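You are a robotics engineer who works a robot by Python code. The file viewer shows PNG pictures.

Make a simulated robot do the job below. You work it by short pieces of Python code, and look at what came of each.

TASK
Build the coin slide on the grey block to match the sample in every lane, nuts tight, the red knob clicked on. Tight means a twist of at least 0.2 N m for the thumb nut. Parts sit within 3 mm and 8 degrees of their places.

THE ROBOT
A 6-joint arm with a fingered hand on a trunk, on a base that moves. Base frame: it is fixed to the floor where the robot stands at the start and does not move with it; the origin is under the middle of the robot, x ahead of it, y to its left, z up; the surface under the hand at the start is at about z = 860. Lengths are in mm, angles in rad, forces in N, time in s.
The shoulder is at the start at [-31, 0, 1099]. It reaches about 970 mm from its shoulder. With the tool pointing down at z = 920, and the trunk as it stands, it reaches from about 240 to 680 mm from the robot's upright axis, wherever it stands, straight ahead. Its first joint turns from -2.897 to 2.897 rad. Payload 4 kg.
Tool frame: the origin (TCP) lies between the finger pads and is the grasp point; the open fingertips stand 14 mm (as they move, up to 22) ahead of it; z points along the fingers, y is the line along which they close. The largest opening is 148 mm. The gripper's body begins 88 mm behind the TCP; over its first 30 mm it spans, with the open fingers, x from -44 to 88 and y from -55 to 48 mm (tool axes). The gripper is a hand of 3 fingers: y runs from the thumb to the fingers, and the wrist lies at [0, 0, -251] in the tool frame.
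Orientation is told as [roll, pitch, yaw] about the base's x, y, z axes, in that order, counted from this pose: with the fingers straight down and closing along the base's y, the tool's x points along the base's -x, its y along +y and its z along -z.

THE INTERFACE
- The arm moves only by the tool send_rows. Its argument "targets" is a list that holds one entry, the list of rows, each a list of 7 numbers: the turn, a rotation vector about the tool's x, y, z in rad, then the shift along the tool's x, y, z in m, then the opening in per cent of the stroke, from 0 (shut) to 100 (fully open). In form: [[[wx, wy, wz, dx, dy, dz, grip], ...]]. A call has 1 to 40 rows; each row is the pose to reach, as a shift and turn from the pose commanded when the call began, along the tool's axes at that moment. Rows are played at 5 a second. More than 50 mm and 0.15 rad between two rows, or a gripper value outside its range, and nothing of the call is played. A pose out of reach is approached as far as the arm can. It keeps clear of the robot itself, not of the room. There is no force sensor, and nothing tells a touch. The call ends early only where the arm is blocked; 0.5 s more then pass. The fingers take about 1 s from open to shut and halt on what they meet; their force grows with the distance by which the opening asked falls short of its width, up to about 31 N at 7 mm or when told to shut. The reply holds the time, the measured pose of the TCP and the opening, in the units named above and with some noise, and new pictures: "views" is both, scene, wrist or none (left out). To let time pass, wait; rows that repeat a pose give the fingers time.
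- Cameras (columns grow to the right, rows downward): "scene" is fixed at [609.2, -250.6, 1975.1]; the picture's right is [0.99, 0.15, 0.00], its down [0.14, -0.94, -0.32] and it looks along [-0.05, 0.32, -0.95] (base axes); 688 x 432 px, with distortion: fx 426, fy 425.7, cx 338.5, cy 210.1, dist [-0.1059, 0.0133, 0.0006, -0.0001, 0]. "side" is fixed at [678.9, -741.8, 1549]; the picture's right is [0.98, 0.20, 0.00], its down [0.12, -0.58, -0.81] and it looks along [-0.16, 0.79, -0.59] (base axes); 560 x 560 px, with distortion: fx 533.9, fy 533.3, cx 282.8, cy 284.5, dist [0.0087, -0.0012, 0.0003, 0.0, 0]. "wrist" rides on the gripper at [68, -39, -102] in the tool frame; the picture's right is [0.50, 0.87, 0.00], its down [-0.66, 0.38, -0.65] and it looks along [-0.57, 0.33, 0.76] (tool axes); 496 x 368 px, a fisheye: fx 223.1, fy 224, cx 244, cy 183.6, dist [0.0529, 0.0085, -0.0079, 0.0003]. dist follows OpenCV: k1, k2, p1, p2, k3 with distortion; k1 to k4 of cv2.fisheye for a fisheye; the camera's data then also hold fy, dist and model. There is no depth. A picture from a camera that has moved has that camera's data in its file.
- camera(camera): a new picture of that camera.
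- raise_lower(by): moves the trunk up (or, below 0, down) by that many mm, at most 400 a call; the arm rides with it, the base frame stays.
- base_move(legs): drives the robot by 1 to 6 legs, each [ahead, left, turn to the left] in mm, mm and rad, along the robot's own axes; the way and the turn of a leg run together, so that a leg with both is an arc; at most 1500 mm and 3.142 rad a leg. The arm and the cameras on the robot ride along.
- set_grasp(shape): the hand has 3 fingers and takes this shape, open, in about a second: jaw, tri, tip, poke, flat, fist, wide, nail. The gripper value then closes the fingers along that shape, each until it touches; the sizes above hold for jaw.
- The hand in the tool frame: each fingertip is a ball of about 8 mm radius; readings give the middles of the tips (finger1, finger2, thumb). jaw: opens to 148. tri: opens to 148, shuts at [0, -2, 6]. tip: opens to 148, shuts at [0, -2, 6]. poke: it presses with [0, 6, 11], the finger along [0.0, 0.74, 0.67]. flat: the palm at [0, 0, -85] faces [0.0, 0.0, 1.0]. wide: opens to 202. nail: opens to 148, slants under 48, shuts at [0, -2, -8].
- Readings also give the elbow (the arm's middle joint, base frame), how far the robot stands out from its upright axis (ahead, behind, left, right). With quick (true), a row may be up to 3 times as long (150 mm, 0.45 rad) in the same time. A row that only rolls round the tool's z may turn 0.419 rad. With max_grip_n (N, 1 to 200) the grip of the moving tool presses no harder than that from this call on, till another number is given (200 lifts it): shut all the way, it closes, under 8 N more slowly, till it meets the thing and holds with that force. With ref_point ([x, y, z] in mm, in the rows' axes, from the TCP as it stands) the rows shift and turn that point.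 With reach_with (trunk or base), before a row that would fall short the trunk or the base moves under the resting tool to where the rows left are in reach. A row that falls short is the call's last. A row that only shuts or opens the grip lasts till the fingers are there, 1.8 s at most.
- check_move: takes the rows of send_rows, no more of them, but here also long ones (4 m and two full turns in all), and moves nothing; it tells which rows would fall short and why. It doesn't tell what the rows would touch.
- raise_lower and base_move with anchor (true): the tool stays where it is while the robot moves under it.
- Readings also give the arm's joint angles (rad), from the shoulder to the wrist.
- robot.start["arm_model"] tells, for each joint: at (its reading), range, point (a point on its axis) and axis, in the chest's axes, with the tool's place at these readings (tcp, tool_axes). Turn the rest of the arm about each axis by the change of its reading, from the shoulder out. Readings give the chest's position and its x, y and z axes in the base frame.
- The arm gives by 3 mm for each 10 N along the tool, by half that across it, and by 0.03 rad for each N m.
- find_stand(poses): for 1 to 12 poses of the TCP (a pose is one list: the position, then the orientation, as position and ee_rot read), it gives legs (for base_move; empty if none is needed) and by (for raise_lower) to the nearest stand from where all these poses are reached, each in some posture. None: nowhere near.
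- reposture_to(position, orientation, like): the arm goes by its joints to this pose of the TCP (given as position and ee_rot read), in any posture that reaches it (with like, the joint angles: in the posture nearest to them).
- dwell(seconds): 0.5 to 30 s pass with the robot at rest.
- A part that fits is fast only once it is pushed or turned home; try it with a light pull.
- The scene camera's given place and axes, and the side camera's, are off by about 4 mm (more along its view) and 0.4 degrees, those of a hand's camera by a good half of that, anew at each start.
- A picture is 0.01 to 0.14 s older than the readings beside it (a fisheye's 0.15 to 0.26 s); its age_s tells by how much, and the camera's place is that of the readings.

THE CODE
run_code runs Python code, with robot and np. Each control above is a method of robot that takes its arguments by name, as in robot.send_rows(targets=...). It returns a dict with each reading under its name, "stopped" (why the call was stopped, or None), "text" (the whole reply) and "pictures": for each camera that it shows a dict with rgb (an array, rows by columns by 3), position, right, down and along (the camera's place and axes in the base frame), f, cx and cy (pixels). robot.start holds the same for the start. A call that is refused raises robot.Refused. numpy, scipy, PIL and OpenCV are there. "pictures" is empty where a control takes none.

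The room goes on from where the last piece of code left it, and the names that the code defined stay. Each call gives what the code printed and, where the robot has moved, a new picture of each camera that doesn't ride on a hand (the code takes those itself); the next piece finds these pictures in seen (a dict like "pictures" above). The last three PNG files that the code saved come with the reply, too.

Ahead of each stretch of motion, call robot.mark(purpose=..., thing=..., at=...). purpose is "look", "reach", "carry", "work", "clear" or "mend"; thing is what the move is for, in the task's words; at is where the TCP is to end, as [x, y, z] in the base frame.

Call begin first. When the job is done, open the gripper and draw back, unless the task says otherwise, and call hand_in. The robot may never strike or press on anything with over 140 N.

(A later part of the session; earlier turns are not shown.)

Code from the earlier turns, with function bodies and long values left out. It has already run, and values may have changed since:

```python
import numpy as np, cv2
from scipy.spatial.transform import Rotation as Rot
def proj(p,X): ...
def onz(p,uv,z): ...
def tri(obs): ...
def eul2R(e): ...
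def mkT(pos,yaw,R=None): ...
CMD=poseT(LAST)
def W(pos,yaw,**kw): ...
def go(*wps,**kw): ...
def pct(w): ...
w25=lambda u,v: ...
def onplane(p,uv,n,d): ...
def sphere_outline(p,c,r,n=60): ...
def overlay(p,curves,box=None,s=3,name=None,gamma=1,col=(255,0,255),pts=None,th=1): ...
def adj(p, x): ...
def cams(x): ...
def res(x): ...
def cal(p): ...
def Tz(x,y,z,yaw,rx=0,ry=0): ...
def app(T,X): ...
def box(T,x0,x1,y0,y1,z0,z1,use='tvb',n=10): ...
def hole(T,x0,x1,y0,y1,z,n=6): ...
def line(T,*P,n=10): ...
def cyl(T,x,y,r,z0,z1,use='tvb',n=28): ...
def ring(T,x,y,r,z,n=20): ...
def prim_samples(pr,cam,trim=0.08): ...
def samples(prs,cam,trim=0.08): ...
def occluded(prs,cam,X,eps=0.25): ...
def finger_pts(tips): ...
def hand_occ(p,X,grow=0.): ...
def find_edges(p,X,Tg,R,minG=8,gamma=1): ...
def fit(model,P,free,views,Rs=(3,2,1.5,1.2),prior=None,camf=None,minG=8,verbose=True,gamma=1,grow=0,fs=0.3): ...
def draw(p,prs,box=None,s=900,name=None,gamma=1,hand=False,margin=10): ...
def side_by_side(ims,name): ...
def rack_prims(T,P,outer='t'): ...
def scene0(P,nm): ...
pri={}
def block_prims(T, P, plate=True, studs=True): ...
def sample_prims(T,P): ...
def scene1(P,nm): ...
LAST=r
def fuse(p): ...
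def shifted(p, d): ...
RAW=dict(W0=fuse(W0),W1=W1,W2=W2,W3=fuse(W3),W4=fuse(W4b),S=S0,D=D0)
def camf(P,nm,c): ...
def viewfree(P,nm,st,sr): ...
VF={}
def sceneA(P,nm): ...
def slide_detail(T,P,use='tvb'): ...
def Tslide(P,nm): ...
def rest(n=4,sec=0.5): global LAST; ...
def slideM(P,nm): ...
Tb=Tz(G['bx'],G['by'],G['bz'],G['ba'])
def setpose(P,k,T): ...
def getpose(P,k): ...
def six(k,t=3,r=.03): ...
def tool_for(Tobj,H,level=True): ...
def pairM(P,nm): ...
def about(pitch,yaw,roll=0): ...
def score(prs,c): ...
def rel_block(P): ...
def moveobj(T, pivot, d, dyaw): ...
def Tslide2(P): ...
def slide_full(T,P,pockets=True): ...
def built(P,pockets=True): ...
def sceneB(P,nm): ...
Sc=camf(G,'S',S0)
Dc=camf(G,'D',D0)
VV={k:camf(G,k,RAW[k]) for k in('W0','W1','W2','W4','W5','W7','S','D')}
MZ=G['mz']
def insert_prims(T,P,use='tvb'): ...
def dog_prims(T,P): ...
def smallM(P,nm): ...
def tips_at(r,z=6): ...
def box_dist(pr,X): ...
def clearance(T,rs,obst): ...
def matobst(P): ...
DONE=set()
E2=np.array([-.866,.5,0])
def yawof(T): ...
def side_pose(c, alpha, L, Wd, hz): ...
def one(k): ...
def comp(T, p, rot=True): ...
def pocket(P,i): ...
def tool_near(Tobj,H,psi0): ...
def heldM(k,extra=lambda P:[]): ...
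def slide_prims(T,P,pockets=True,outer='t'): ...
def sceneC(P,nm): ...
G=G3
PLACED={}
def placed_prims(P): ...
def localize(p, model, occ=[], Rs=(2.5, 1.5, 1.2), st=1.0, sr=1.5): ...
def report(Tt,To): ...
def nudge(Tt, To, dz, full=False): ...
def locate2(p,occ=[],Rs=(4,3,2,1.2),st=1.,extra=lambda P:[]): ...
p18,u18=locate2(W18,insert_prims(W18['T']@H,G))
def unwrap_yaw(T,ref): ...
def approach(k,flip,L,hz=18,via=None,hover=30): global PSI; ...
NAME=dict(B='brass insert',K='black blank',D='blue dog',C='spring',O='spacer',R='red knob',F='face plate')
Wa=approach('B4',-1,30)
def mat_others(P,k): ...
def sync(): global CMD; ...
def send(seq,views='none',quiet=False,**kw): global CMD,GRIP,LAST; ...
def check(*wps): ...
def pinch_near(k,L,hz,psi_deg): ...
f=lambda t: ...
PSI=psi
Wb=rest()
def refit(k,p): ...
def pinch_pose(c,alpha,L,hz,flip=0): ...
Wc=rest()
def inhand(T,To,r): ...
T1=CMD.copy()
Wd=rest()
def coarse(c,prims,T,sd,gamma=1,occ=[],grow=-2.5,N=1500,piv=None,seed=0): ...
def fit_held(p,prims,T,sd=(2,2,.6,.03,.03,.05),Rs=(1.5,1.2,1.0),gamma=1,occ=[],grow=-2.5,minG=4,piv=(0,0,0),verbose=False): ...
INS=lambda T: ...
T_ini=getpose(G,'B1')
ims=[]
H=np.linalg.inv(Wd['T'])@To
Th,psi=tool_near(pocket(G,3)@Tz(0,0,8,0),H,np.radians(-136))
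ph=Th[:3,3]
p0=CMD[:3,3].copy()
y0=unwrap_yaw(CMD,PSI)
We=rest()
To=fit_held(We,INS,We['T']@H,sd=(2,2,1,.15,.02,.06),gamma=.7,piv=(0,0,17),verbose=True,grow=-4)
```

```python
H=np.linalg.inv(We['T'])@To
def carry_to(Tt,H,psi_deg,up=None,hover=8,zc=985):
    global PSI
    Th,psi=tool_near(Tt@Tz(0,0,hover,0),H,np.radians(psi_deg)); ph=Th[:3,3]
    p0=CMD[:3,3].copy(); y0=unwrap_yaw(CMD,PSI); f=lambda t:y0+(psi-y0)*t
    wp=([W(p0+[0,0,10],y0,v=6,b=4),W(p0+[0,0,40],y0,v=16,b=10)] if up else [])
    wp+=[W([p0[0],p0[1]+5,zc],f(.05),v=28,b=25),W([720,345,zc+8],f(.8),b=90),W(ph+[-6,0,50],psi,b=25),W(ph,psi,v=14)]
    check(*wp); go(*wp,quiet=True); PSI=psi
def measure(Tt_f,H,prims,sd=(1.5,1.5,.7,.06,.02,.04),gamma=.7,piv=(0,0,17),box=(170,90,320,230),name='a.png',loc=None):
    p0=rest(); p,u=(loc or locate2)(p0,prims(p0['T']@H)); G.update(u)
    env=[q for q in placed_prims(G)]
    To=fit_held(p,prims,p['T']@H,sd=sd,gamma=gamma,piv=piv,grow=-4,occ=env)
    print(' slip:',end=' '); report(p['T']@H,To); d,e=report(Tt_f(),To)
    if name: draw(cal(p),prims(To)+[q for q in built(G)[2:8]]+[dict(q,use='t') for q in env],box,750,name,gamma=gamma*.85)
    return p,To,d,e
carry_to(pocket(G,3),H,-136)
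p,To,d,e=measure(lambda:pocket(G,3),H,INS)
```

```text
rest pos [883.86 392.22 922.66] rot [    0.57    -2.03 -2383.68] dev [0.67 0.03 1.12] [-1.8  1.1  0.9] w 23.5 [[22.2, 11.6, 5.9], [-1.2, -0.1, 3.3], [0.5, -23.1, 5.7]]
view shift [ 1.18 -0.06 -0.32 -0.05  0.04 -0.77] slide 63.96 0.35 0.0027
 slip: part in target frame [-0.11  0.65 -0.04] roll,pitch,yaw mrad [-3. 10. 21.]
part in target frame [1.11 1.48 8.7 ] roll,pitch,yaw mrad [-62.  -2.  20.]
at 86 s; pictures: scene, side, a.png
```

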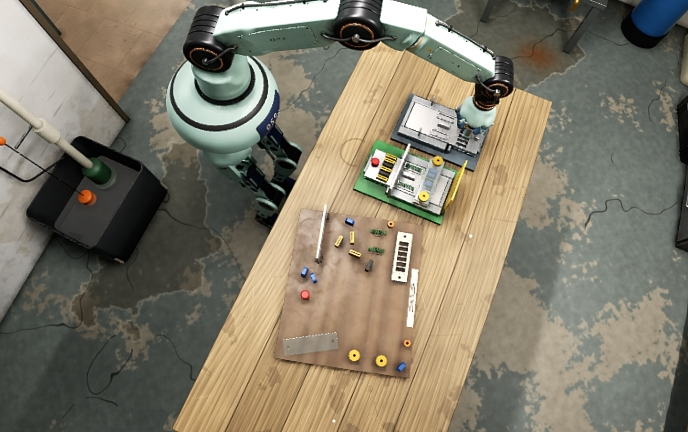

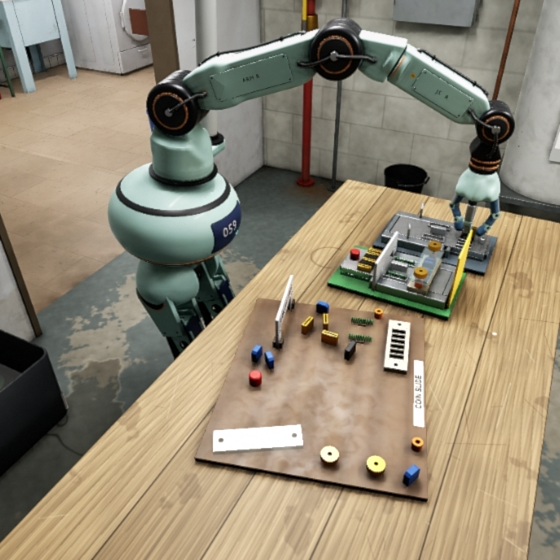

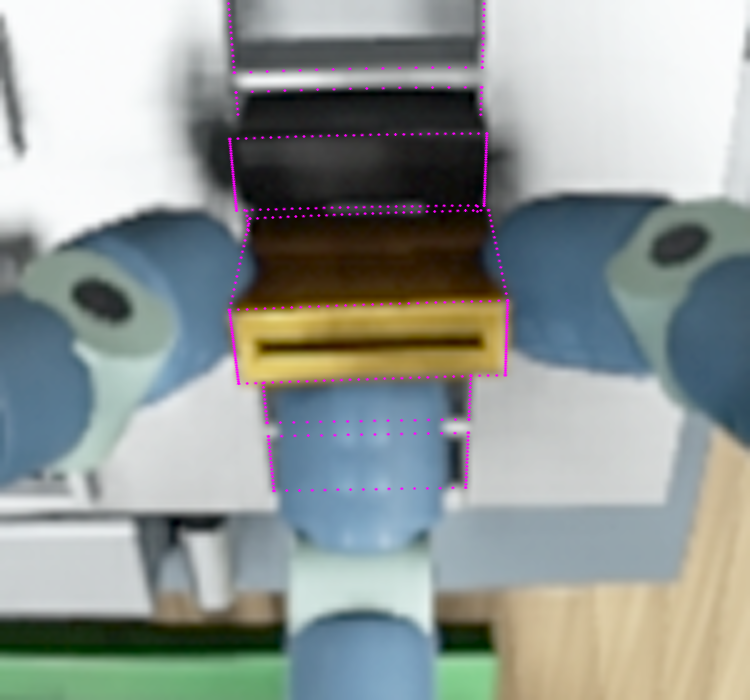

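```python
H=np.linalg.inv(p['T'])@To
T1=nudge(pocket(G,3),To,-(d[2]-2.5),full=True)
go(dict(T=T1,v=3,w=.03),quiet=True)
p,To,d,e=measure(lambda:pocket(G,3),H,INS,sd=(.7,.7,.3,.01,.01,.02))
```

```text
rest pos [882.12 390.7  914.  ] rot [  -33.33    49.97 -2410.41] dev [ 0.9   0.9  -0.68] [-2.   0.2 -5.3] w 23.5 [[22.2, 11.6, 5.9], [-1.2, -0.1, 3.3], [0.5, -23.1, 5.7]]
view shift [ 1.21 -0.4   0.56  1.09  3.1  -0.6 ] slide 63.16 0.64 0.0012
 slip: part in target frame [ 0.06  0.03 -0.04] roll,pitch,yaw mrad [0. 1. 8.]
part in target frame [0.96 0.48 1.52] roll,pitch,yaw mrad [0. 3. 3.]
at 88 s; pictures: scene, side, a.png
```

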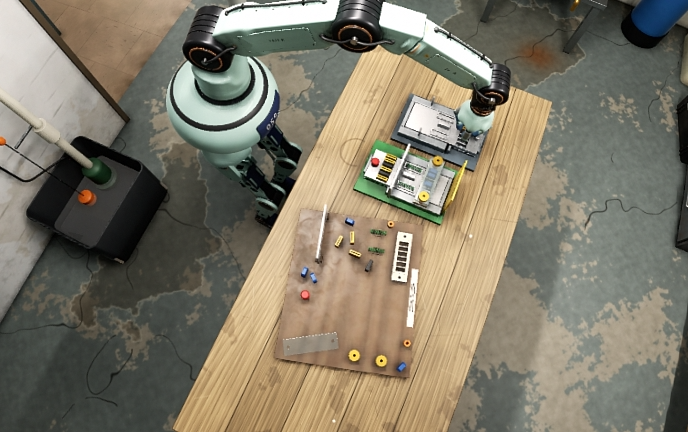

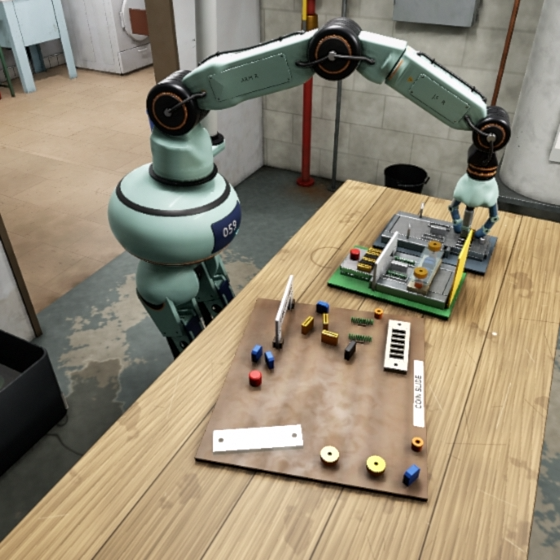

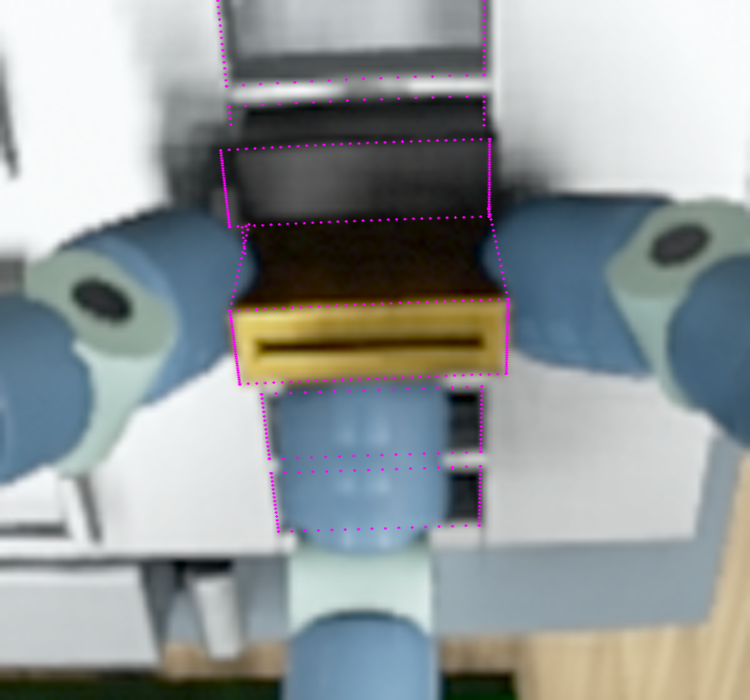

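```python
T1=CMD.copy(); T1[:3,3]+=Tb[:3,:3]@[-.7,-.4,-.3]; T2=T1.copy(); T2[2,3]-=7
go(dict(T=T1,v=1.5,b=.3),dict(T=T2,v=2.5),quiet=True)
p,To,d,e=measure(lambda:pocket(G,3),H,INS,sd=(.7,.7,1.5,.05,.03,.02))
```

```text
rest pos [880.8  390.23 907.81] rot [  -35.62    50.43 -2410.19] dev [0.36 0.62 0.44] [-0.   1.4 -5. ] w 24.7 [[21.5, 12.6, 4.6], [-0.9, -0.5, 2.3], [0.5, -23.1, 5.7]]
view shift [ 1.43 -0.09 -0.1   0.18  0.92 -2.17] slide 63.45 0.67 0.0017
 slip: part in target frame [-0.23 -0.16 -0.04] roll,pitch,yaw mrad [-3. -1. -5.]
part in target frame [-0.6  -0.18 -5.3 ] roll,pitch,yaw mrad [ -2.   0. -11.]
at 90 s; pictures: scene, side, a.png
```

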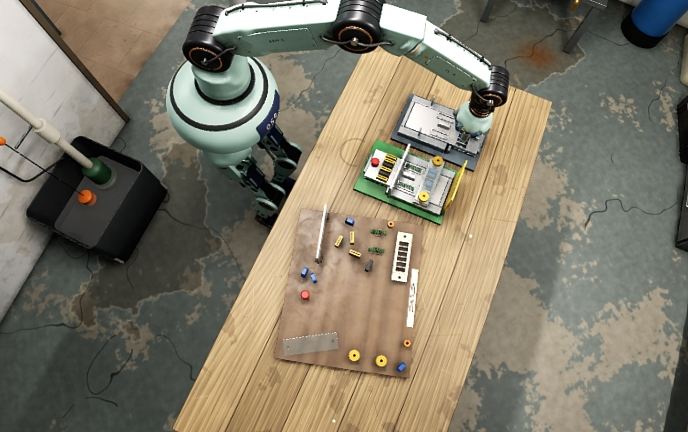

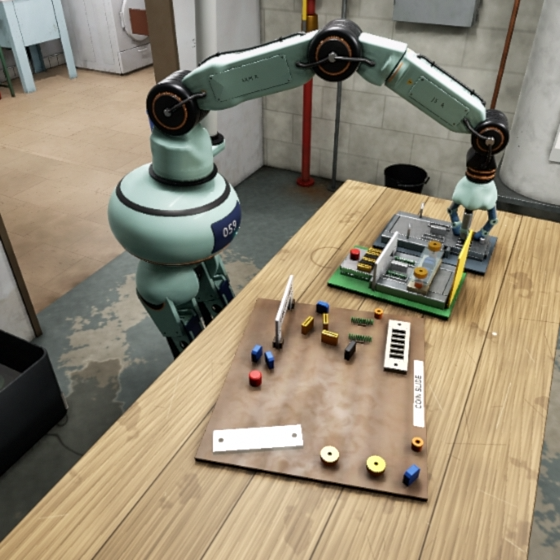

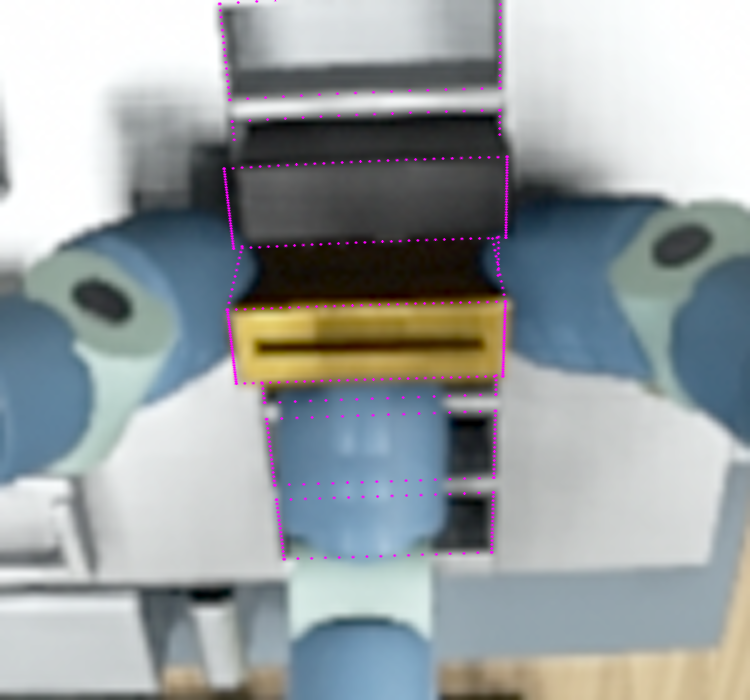

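```python
def release(w,lift=45,dz=-1,thing=''):
    T1=CMD.copy(); T1[2,3]+=dz; y0=unwrap_yaw(CMD,PSI); p0=CMD[:3,3].copy()
    robot.mark(purpose='clear',thing=thing,at=(p0+[0,0,lift]).tolist())
    send([(T1,pct(w))],quiet=True)
    T2=T1.copy(); T2[2,3]+=20
    go(dict(T=T2,v=12,b=6),W(p0+[-5,0,lift],y0,v=20),quiet=True)
release(42,thing='brass insert'); DONE.add('B1'); PLACED['B1']=('ins',3)
def seatcheck(k,prims,Tt):
    p0=rest(2); p,u=locate2(p0); G.update(u)
    To=fit_held(p,prims,Tt(),sd=(1,1,3,.03,.02,.02),gamma=.7,grow=0,piv=(0,0,0)); report(Tt(),To); return p,To
p,To=seatcheck('B1',lambda T:insert_prims(T,G,'t'),lambda:pocket(G,3)@Tz(0,0,-G['sH'],0))
ca=cal(Wa); c7=camf(G,'W7',RAW['W7'])
side_by_side([overlay(p,[],(190,70,310,190),4.5,gamma=.7),overlay(ca,[],(155,50,235,140),6,gamma=.7),overlay(Dc,[],(340,305,385,360),10,gamma=.7)],'a.png')
```

```text
rest pos [875.69 390.5  951.49] rot [    0.25     1.88 -2407.03] dev [ 0.26  0.89 -0.88] [ 1.1 -1.6 -1.9] w 41.0 [[24.7, 14.8, 5.2], [-26.1, 13.6, 6.7], [-0.1, -28.4, 5.9]]
view shift [ 1.14  0.4   0.56  0.04  0.29 -0.46] slide 63.74 1.22 0.0011
part in target frame [-0.9  -0.45 -3.45] roll,pitch,yaw mrad [14. -8.  4.]
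at 93 s; pictures: scene, side, a.png
```

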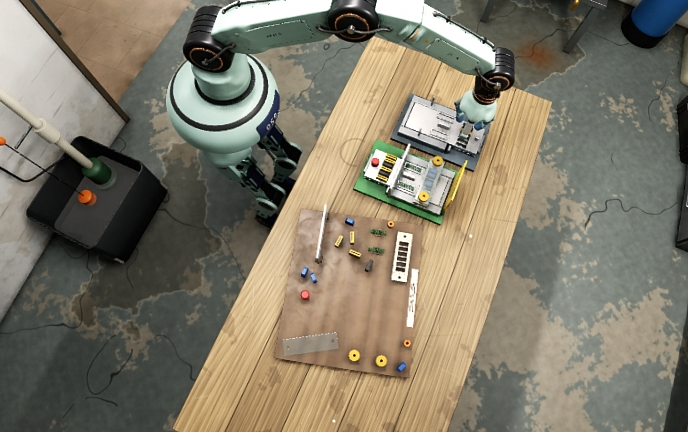

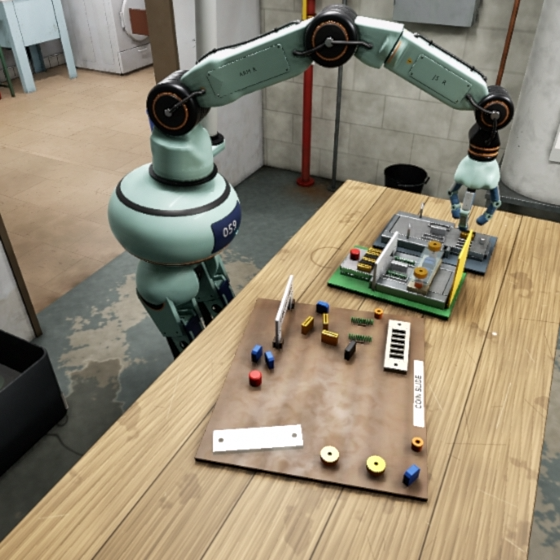

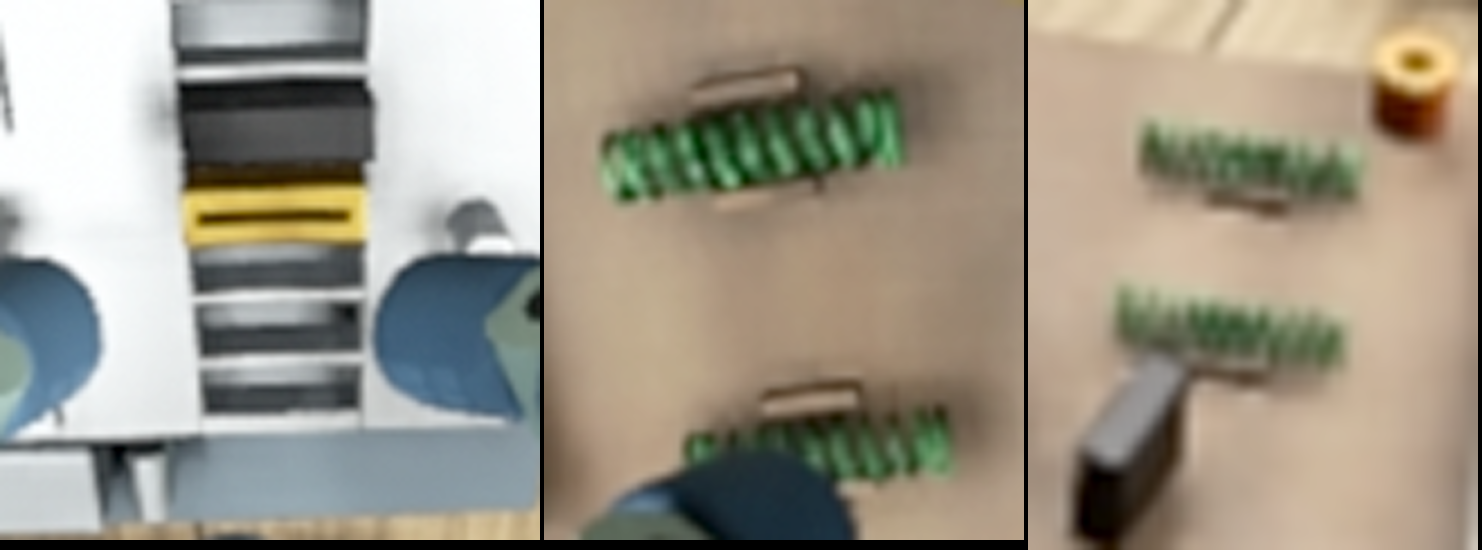

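```python
def green_pts(c,X0,rad=27):
    uv0=proj(c,X0); im=c['rgb'].astype(float); g=im[...,1]-np.maximum(im[...,0],im[...,2]); m=(g/(im[...,1]+25))>.06
    v,u=np.nonzero(m); uv=np.stack([u,v],1).astype(float); Q=onz(c,uv,X0[2]); k=(abs(Q[:,0]-X0[0])<rad)&(abs(Q[:,1]-X0[1])<12)
    return uv[k]
cv_={'Wa':ca,'W2':VV['W2'],'W1':VV['W1'],'W7':c7,'S':Sc,'D':Dc}
for k in('C1','C2'):
    ob=[]
    for nm,c in cv_.items():
        if nm=='Wa' and k=='C1': continue
        uv=green_pts(c,np.array([G[k+'x'],G[k+'y'],MZ+7]))
        if len(uv)<10: continue
        Q=onz(c,uv,MZ+6); m=Q.mean(0); w,v=np.linalg.eigh(np.cov(Q[:,:2].T)); ob.append((c,uv.mean(0)))
        print(k,nm,len(uv),m,'len',np.sqrt(12*w).round(1),'ang',round(np.arctan(v[1,1]/v[0,1]),3))
    print(tri(ob))
Gq=dict(G); Gq['B1a']=-1.222
for nm in('Wa','Wb','Wc','W15'): VF[nm]=viewfree(Gq,nm,.8,1.2)
RAW.update(Wa=Wa,Wb=Wb,Wc=Wc)
fq={k+c:(1.5 if c!='a' else .03) for k in('B1','B2','B3','B4','K2') for c in 'xya'}; fq.update(iL=1,iW=.7,iH=1.5)
for nm in('Wa','Wb','Wc','W15'): fq.update(VF[nm])
def insM(P,nm): return [q for k in('B1','B2','B3','B4','K2') for q in insert_prims(Tz(P[k+'x'],P[k+'y'],MZ,P[k+'a']),P)]+[dict(matobst(P)['F'][0],use='')]
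Gq=fit(insM,Gq,fq,{k:RAW[k] for k in('Wa','Wb','Wc','W15','W7','W5','W4')},Rs=(2,1.5,1.2),prior=pri,camf=camf,gamma=.7)
```

```text
C1 W2 67 [669.9   73.56 871.42] len [ 9.8 44.9] ang -0.023
C1 W1 41 [673.45  72.91 871.42] len [ 9.9 40. ] ang 0.054
C1 W7 224 [671.28  74.67 871.42] len [15.1 44.3] ang 0.037
C1 S 44 [670.57  72.74 871.42] len [ 8.6 40.2] ang -0.0
C1 D 68 [672.92  72.32 871.42] len [10.8 40. ] ang -0.035
(array([671.43,  73.07, 871.41]), [[-0.4, 0.5], [0.4, -0.5], [-0.9, -0.1], [0.3, -0.1], [-0.7, -0.3]])
C2 Wa 585 [670.14  22.87 871.42] len [10.2 43.9] ang -0.005
C2 W2 67 [671.15  22.72 871.42] len [10.4 41.3] ang -0.017
C2 W1 46 [669.03  23.61 871.42] len [10.5 42.4] ang 0.013
C2 W7 148 [658.99  23.51 871.42] len [13.5 21.7] ang 0.166
C2 S 46 [670.77  22.88 871.42] len [ 8.6 39.1] ang -0.015
C2 D 73 [671.53  22.38 871.42] len [10.2 39.2] ang -0.022
(array([668.66,  23.65, 870.8 ]), [[1.8, 0.4], [0.6, -0.9], [0.0, -0.2], [-6.0, 5.4], [-0.8, -0.3], [-1.5, -0.4]])
B1x=462.67(0.37) B1y=-102.42(0.42) B1a=-1.2144(0.0080) B2x=568.88(0.07) B2y=31.57(0.15) B2a=1.2111(0.0061) B3x=601.81(0.08) B3y=46.29(0.18) B3a=1.7159(0.0065) B4x=615.50(0.09) B4y=4.15(0.15) B4a=-0.2406(0.0081) K2x=656.41(0.17) K2y=-21.77(0.15) K2a=1.2109(0.0120) iL=30.03(0.09) iW=9.41(0.07) iH=22.64(0.12) Wa_0=-0.11(0.14) Wa_1=1.25(0.17) Wa_2=0.87(0.37) Wa_3=0.40(1.16) Wa_4=-0.15(1.17) Wa_5=-0.46(1.08) Wb_0=0.11(0.43) Wb_1=0.21(0.43) Wb_2=-0.08(0.61) Wb_3=0.04(1.20) Wb_4=-0.07(1.20) Wb_5=-0.05(1.20) Wc_0=-0.83(0.42) Wc_1=0.03(0.42) Wc_2=0.35(0.47) Wc_3=0.04(1.20) Wc_4=-0.09(1.20) Wc_5=0.04(1.20) W15_0=-0.22(0.20) W15_1=1.14(0.35) W15_2=-0.84(0.47) W15_3=0.33(1.17) W15_4=0.11(1.19) W15_5=0.56(1.14)
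   Wa:187/0.23 Wb:39/0.31 Wc:37/0.32 W15:59/0.35 W7:171/0.33 W5:123/0.51 W4:90/0.46
at 93 s; pictures: none, as the robot has not moved
```

```python
for k in('B2','B3','B4','K2'):
    for c in 'xya': G[k+c]=Gq[k+c]
G.update(iH=22.5,iW=9.4,C1x=671.4,C1y=73.,C1a=0.,C2x=670.5,C2y=22.8,C2a=-0.005)
_m=matobst
def matobst(P):
    o=_m(P)
    for k in('C1','C2'):
        if k in o: o[k]=[box(Tz(P[k+'x'],P[k+'y'],P['mz'],P[k+'a']),-22,22,-5.5,5.5,0,11.5)]
    return o
def pinch_pose(c,alpha,L,hz,flip=0):
    rc=(L/2+8)/.866; psi=alpha-np.radians(120)+flip*np.pi; R=eul2R([0,0,psi])
    return mkT(np.array([c[0],c[1],hz+6])+R@(E2*(rc/2+1.2)),psi),psi,rc
def PR(k): return (lambda T:dog_prims(T,G)) if k[0]=='D' else INS
def LEN(k): return G['dL'] if k[0]=='D' else G['iL']
def HZ(k): return 15.5 if k[0]=='D' else 17.3
def approach(k,psi_deg,hover=28,extra=4.5,zc=985,first=None):
    global PSI
    Tg,psi,rc=pinch_near(k,LEN(k),HZ(k),psi_deg); pg=Tg[:3,3]
    ob=matobst(G); ob.pop(k); print(k,'psi',np.degrees(psi).round(1),'clear',clearance(Tg,[rc+extra,rc],ob))
    y0=unwrap_yaw(CMD,PSI); f=lambda t:y0+(psi-y0)*t; p1=np.array(first or [745,365,zc]); u=(p1-pg)[:2]; u=u/np.linalg.norm(u)
    wp=[W(p1,f(.2),b=70,g=pct(2*(rc+extra)-16)),W([pg[0]+u[0]*60,pg[1]+u[1]*60,zc-5],f(.9),b=50),W(pg+[0,0,hover+25],psi,b=18),W(pg+[0,0,hover],psi,v=16)]
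    check(*wp); robot.mark(purpose='reach',thing=NAME[k[0]],at=pg.tolist()); go(*wp,quiet=True); PSI=psi
    p=rest(); T0_=Tz(G[k+'x'],G[k+'y'],MZ,G[k+'a'])
    To=fit_held(p,PR(k),T0_,sd=(1.5,1.5,.3,.001,.001,.03),gamma=.7,occ=mat_others(G,k),grow=0); report(T0_,To)
    G[k+'x'],G[k+'y']=To[:2,3]; G[k+'a']=G[k+'a']+Rot.from_matrix(T0_[:3,:3].T@To[:3,:3]).as_rotvec()[2]
    draw(cal(p),PR(k)(To),(150,60,340,220),700,'a.png',gamma=.6)
    return p
def grab(k,p,force=5):
    Tg,psi,rc=pinch_near(k,LEN(k),HZ(k),np.degrees(PSI))
    T1=comp(Tg,p); T0_=T1.copy(); T0_[2,3]+=14
    go(dict(T=T0_,v=10,b=4),dict(T=T1,v=7),quiet=True)
    send([(T1,0)],max_grip_n=force,quiet=True)
    q=rest(); T0_=Tz(G[k+'x'],G[k+'y'],MZ,G[k+'a'])
    To=fit_held(q,PR(k),T0_,sd=(2,2,.7,.05,.01,.06),gamma=.7,piv=(0,0,17),grow=-4); report(T0_,To); inhand(q['T'],To,q['r'])
    draw(cal(q),PR(k)(To),(170,100,320,230),600,'a.png',gamma=.6)
    return np.linalg.inv(q['T'])@To
Wp=approach('K2',-53)
```

```text
K2 psi -50.6 clear (5.2, 'C2', 'F1', 0, np.float64(31.09154271898317))
rest pos [669.57 -26.63 919.2 ] rot [  -3.91   -1.58 -881.88] dev [-0.4   0.24  2.48] [-3.7  2.   1.6] w 45.5 [[27.2, 16.9, 5.8], [-26.9, 15.1, 6.4], [-0.5, -31.1, 5.8]]
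part in target frame [-0.9  -1.38  0.09] roll,pitch,yaw mrad [ 0. -0.  5.]
at 97 s; pictures: scene, side, a.png
```

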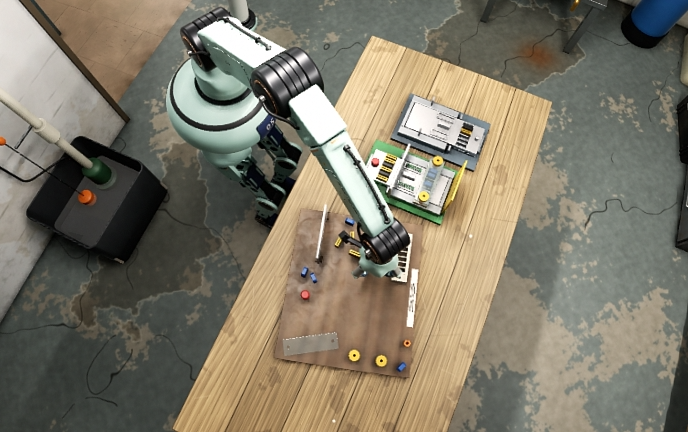

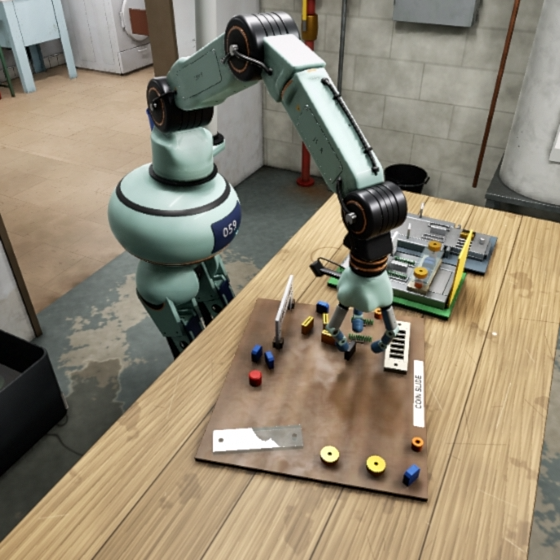

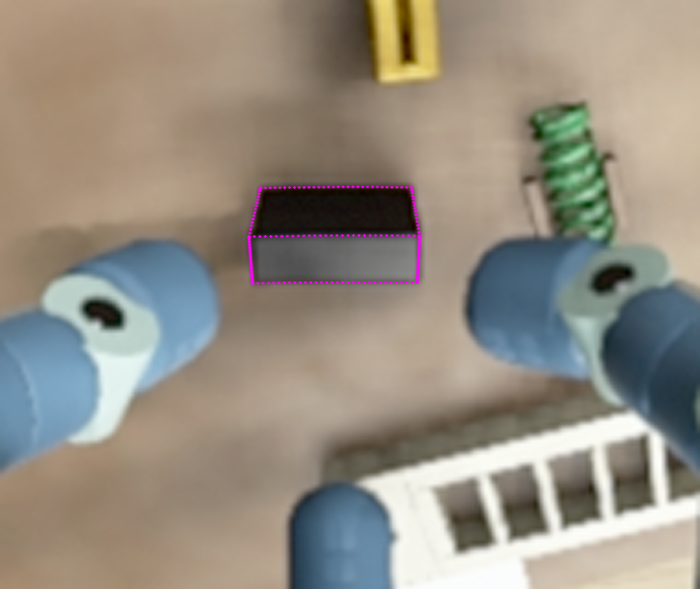

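```python
def comp(T,p,rot=True):
    Q=T.copy(); Q[:3,3]-=(p['T'][:3,3]-p['cmd'][:3,3])*[1,1,.7]
    if rot: Q[:3,:3]=(p['cmd'][:3,:3]@p['T'][:3,:3].T)@T[:3,:3]
    return Q
H=grab('K2',Wp)
tp=app(np.linalg.inv(H),LAST['fingertips'])
assert abs(tp[0,1])<3.2 and abs(tp[2,1])<3.2
def drift(H,dx=1.9):
    # the part creeps toward the hand's middle as the squeeze builds up
    Q=H.copy(); Q[:3,3]+=E2*dx; return Q
H=drift(H)
robot.mark(purpose='carry',thing='black blank',at=(tool_near(pocket(G,2)@Tz(0,0,-5,0),H,-2.37)[0][:3,3]).tolist())
carry_to(pocket(G,2),H,-136,up=True,hover=16); DONE.add('K2')
p,To,d,e=measure(lambda:pocket(G,2),H,INS,sd=(1.5,2,.7,.08,.02,.04),gamma=.55,name='b.png'); inhand(p['T'],To,p['r']);
```

```text
rest pos [670.2  -27.75 885.81] rot [  -3.66   -0.21 -883.55] dev [-1.17  0.62 -1.18] [-6.2  4.7 -3.6] w 28.1 [[22.1, 13.5, 6.8], [-9.2, 5.7, 5.5], [-0.2, -26.6, 5.7]]
part in target frame [ 0.    0.08 -0.29] roll,pitch,yaw mrad [ 5.  2. 20.]
tips in part frame F1,F2,T [[22.8, -1.8, 13.9], [-0.2, -24.5, 15.3], [-23.0, 0.1, 15.0]]
rest pos [879.78 377.87 925.51] rot [   -0.33     1.67 -2390.15] dev [-0.8   1.75 -0.89] [ 1.4 -1.   0.8] w 24.3 [[20.2, 12.0, 5.9], [0.3, 0.0, 1.8], [0.3, -25.1, 6.0]]
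view shift [ 1.24  0.18  0.35  1.4   2.52 -1.61] slide 63.15 0.52 0.0026
 slip: part in target frame [-0.14  0.   -0.16] roll,pitch,yaw mrad [-19.  -8. -32.]
part in target frame [ 0.32  2.65 15.33] roll,pitch,yaw mrad [-13.  -7. -34.]
tips in part frame F1,F2,T [[20.9, -0.4, 14.8], [0.6, -11.8, 18.9], [-21.2, 0.7, 15.1]]
at 106 s; pictures: scene, side, a.png, b.png
```

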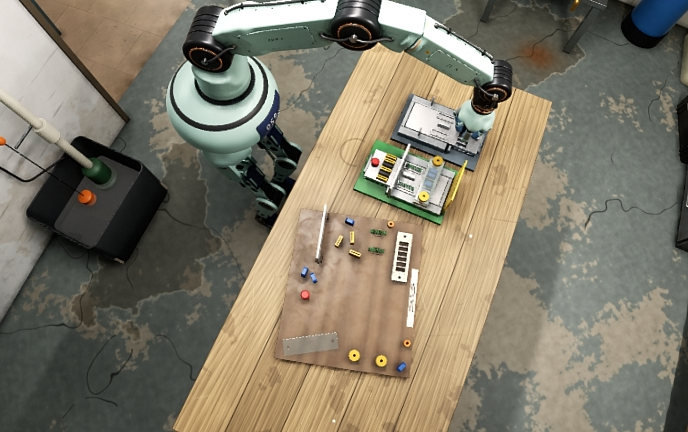

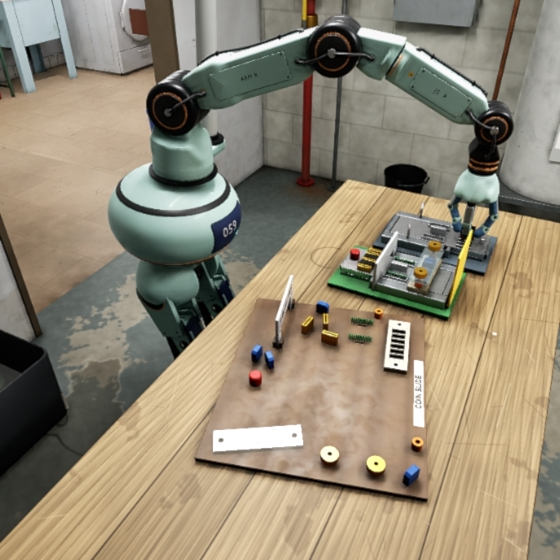

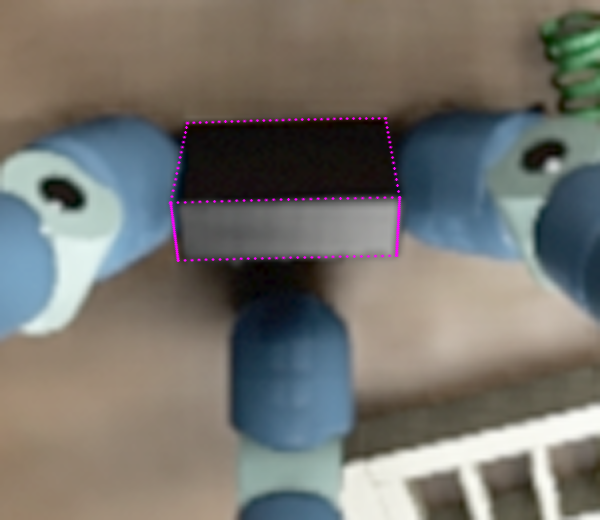

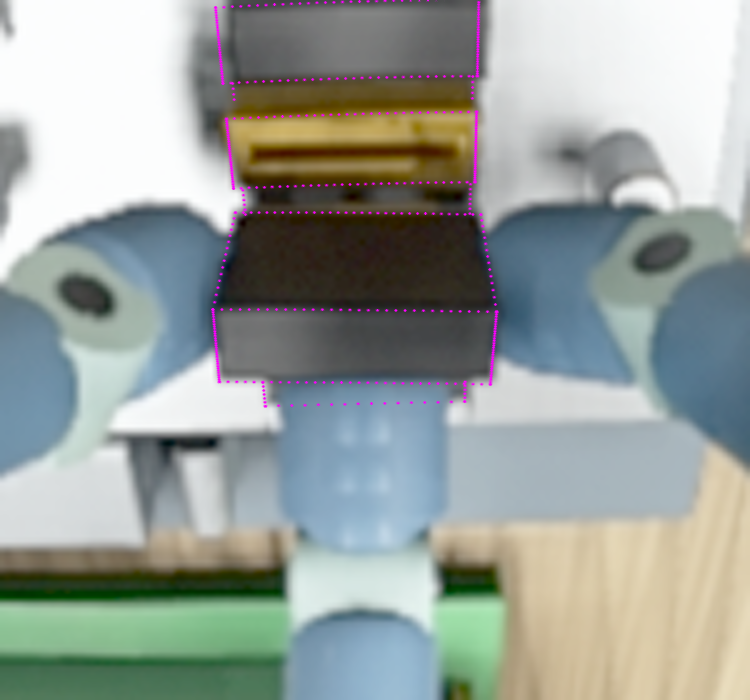

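```python
def lower_to(Tt,To,d,z=2.5,full=False):
    T1=nudge(Tt,To,-(d[2]-z),full=full); T0_=T1.copy(); T0_[2,3]+=(d[2]-z)*.55
    go(dict(T=T0_,v=3.5,w=.03,b=1.5),dict(T=T1,v=4),quiet=True)
H=np.linalg.inv(p['T'])@To
lower_to(pocket(G,2),To,d)
p,To,d,e=measure(lambda:pocket(G,2),H,INS,sd=(.7,.7,.3,.01,.01,.02),gamma=.55)
```

```text
rest pos [878.8  374.08 913.62] rot [   -0.74     1.1  -2359.92] dev [-1.22  0.55  0.05] [ 1.3 -0.3 -3.2] w 24.3 [[20.2, 12.0, 5.9], [0.3, 0.0, 1.8], [0.3, -25.1, 6.0]]
view shift [ 2.47  0.05  0.23  1.24  2.13 -1.88] slide 63.17 0.31 0.0018
 slip: part in target frame [-0.03  0.42 -0.01] roll,pitch,yaw mrad [5. 1. 1.]
part in target frame [ 1.2 -0.4  3.3] roll,pitch,yaw mrad [-8. -6. -2.]
at 108 s; pictures: scene, side, a.png
```

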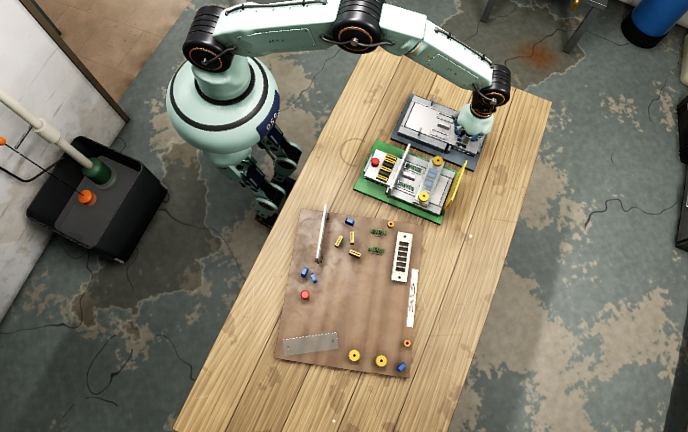

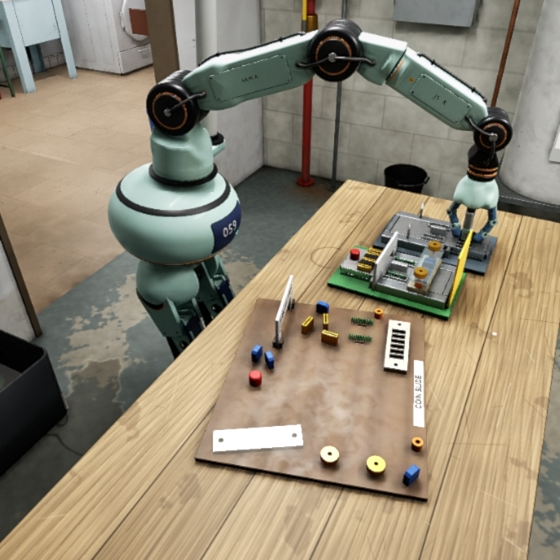

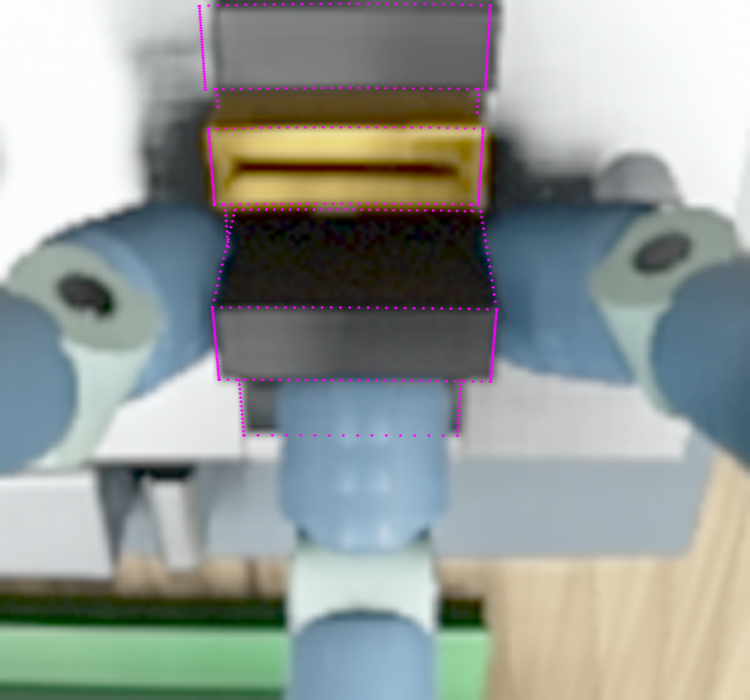

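```python
def put_in(d,depth,gain=.85,frame=None):
    R=(Tb if frame is None else frame)[:3,:3]
    T1=CMD.copy(); T1[:3,3]+=R@[-gain*d[0],-gain*d[1],-max(0,d[2]-2)*.5]; T2=T1.copy(); T2[2,3]=CMD[2,3]-d[2]-depth
    go(dict(T=T1,v=1.5,b=.3),dict(T=T2,v=2.5),quiet=True)
H=np.linalg.inv(p['T'])@To
put_in(d,4.2)
p,To,d,e=measure(lambda:pocket(G,2),H,INS,sd=(.7,.7,1.5,.05,.03,.02),gamma=.55)
```

```text
rest pos [878.25 375.89 909.26] rot [    2.27     8.76 -2359.78] dev [-0.87  1.76  3.19] [ 4.6 -7.8 -3. ] w 24.7 [[17.7, 11.1, 5.5], [0.3, 0.0, 1.8], [-0.3, -26.0, 6.2]]
view shift [ 1.81 -0.64  0.63  1.3   1.32 -1.3 ] slide 63.16 0.38 0.0013
 slip: part in target frame [-0.94 -0.07 -0.05] roll,pitch,yaw mrad [-9.  9. -3.]
part in target frame [-1.04  0.37 -0.65] roll,pitch,yaw mrad [-11.  -4.  -4.]
at 110 s; pictures: scene, side, a.png
```

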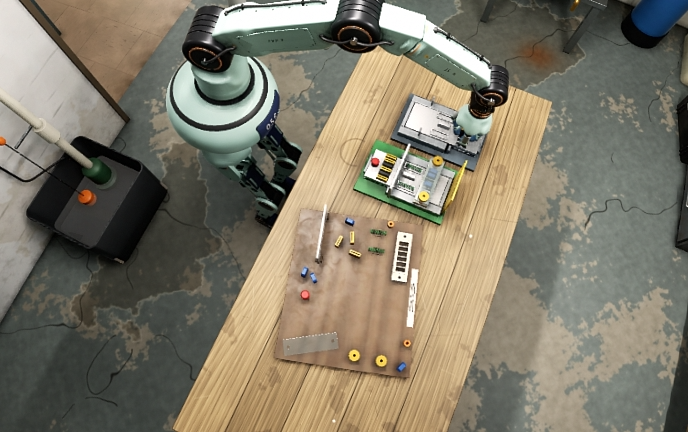

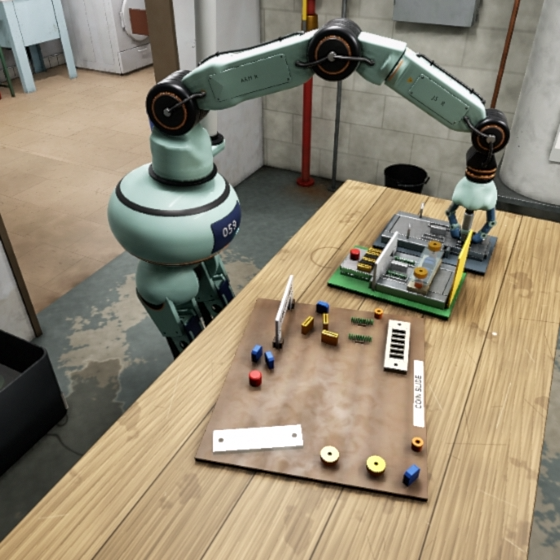

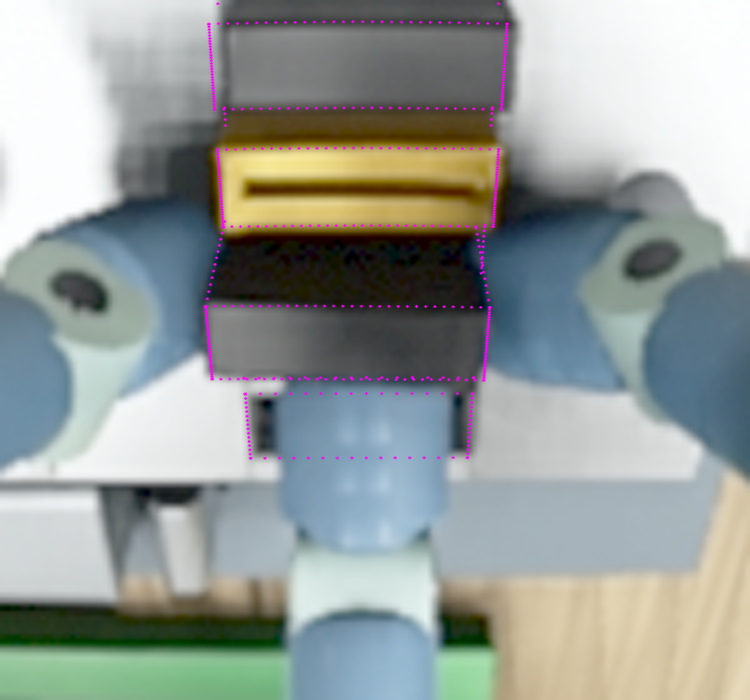

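```python
G.update(pgr=4,pgH=13)
def pegM(P,nm):
    T=getpose(P,'s') if nm in('W4','W5') else Tslide2(dict(P,**{'s2x':62.72,'s2y':.68}))
    return [cyl(T,P['kx'],0,P['pgr'],0,P['pgH'],'tvb',24)]
vs={k:camf(G,k,RAW[k]) for k in('W5','W13','W14','W17')}; vs['W18']=cal(p18)
Pp=fit(pegM,G,dict(kx=1.5,pgr=.7,pgH=3),vs,Rs=(3,2,1.5,1.2))
side_by_side([draw(vs[k],pegM(Pp,k),None,300,margin=8) for k in('W5','W13','W17')]+[overlay(p,[],(260,110,330,180),300)],'a.png')
print(app(np.linalg.inv(pocket(G,2))@p['T'],p['r']['fingertips']))
```

```text
kx=95.76(0.06) pgr=4.59(0.04) pgH=13.84(0.11)
   W5:43/0.76 W13:41/0.41 W14:43/0.55 W17:41/0.52 W18:40/0.53
[[ 18.56  -2.03  14.85]
 [  0.27 -11.65  18.4 ]
 [-22.58   0.76  13.98]]
at 110 s; pictures: a.png
```

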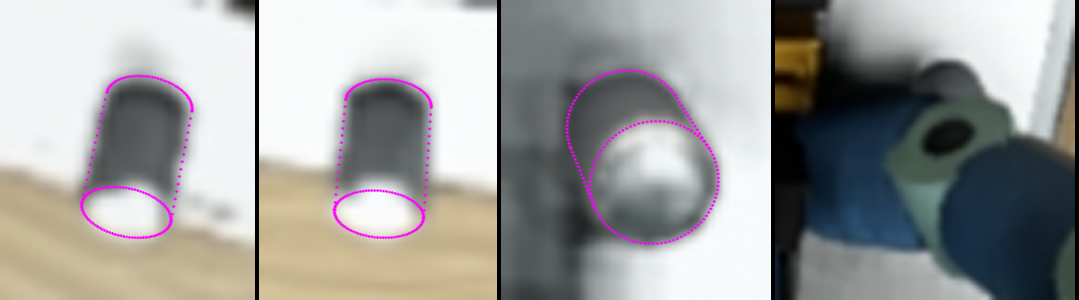

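```python
G.update(kx=95.76,pgr=4.5,pgH=14)
robot.mark(purpose='mend',thing='black blank',at=(CMD[:3,3]+[0,0,3]).tolist())
T1=CMD.copy(); T1[2,3]+=6.0
pv=(T1@H)[:3,3]; Rr=Rot.from_rotvec(Tb[:3,1]*-0.075).as_matrix()
T2=T1.copy(); T2[:3,:3]=Rr@T1[:3,:3]; T2[:3,3]=pv+Rr@(T1[:3,3]-pv)+[0,0,.5]
go(dict(T=T1,v=3,b=1),dict(T=T2,v=2,w=.025),quiet=True)
p,To,d,e=measure(lambda:pocket(G,2),H,INS,sd=(1,1,.4,.015,.02,.02),gamma=.55)
print(app(np.linalg.inv(pocket(G,2))@p['T'],p['r']['fingertips']))
```

```text
rest pos [876.78 375.09 912.42] rot [   61.17    37.39 -2358.44] dev [-0.84  0.54 -0.12] [ 3.4  2.5 -2.7] w 24.6 [[20.1, 11.5, 6.4], [0.3, 0.0, 1.8], [0.3, -24.3, 5.6]]
view shift [ 1.69 -0.31 -0.13  1.54  3.15 -1.63] slide 63.08 0.29 0.0013
 slip: part in target frame [-0.71 -0.01 -0.02] roll,pitch,yaw mrad [1. 3. 1.]
part in target frame [-0.81 -0.46  1.71] roll,pitch,yaw mrad [ -6. -74.  -1.]
[[ 19.13  -0.96  17.6 ]
 [ -0.95 -12.45  20.81]
 [-21.74  -0.38  15.61]]
at 112 s; pictures: scene, side, a.png
```

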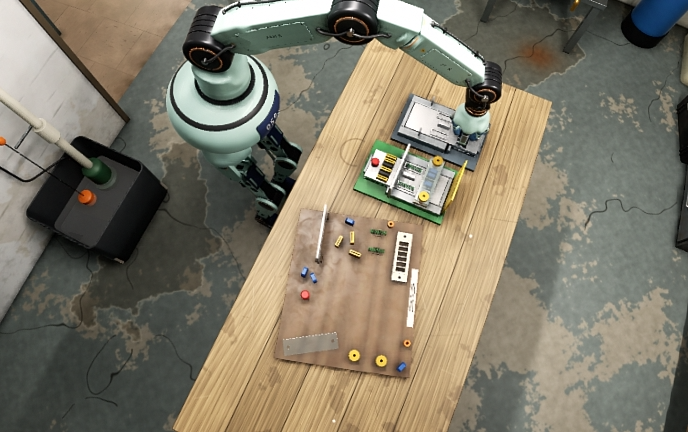

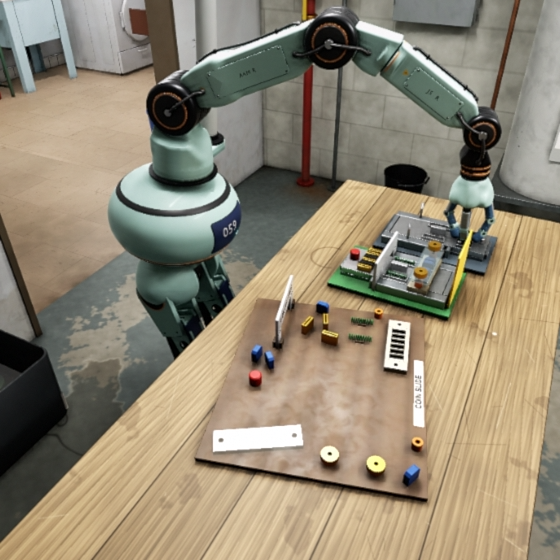

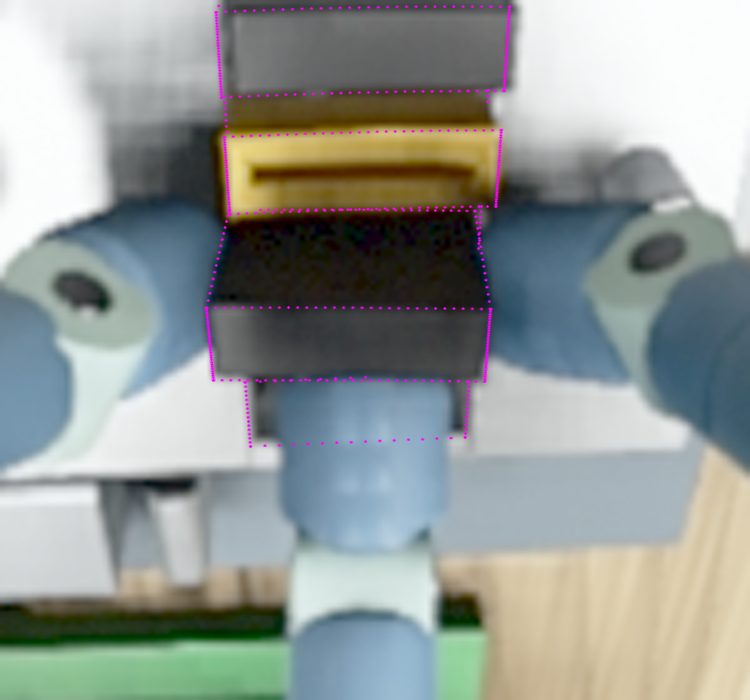

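```python
H=np.linalg.inv(p['T'])@To
robot.mark(purpose='carry',thing='black blank',at=(CMD[:3,3]-[0,0,4]).tolist())
put_in(d-[.45,0,0],2.8)
p,To,d,e=measure(lambda:pocket(G,2),H,INS,sd=(.7,.7,1.0,.03,.03,.02),gamma=.55)
print(app(np.linalg.inv(pocket(G,2))@p['T'],p['r']['fingertips']))
```

```text
rest pos [878.01 373.71 909.96] rot [   60.11    38.95 -2358.58] dev [-0.75 -0.94  1.93] [ 5.2  2.2 -2.8] w 24.8 [[20.1, 11.5, 6.4], [0.3, 0.0, 1.8], [0.2, -25.2, 5.1]]
view shift [ 1.76  0.96 -0.1   1.13  2.77 -1.68] slide 63.14 0.23 0.0007
 slip: part in target frame [ 0.82 -0.21  0.2 ] roll,pitch,yaw mrad [  3. -11.   3.]
part in target frame [ 1.23 -0.31 -0.44] roll,pitch,yaw mrad [ -2. -85.   3.]
[[ 20.36  -0.61  15.2 ]
 [  0.28 -12.12  18.38]
 [-21.37   0.31  13.64]]
at 114 s; pictures: scene, side, a.png
```

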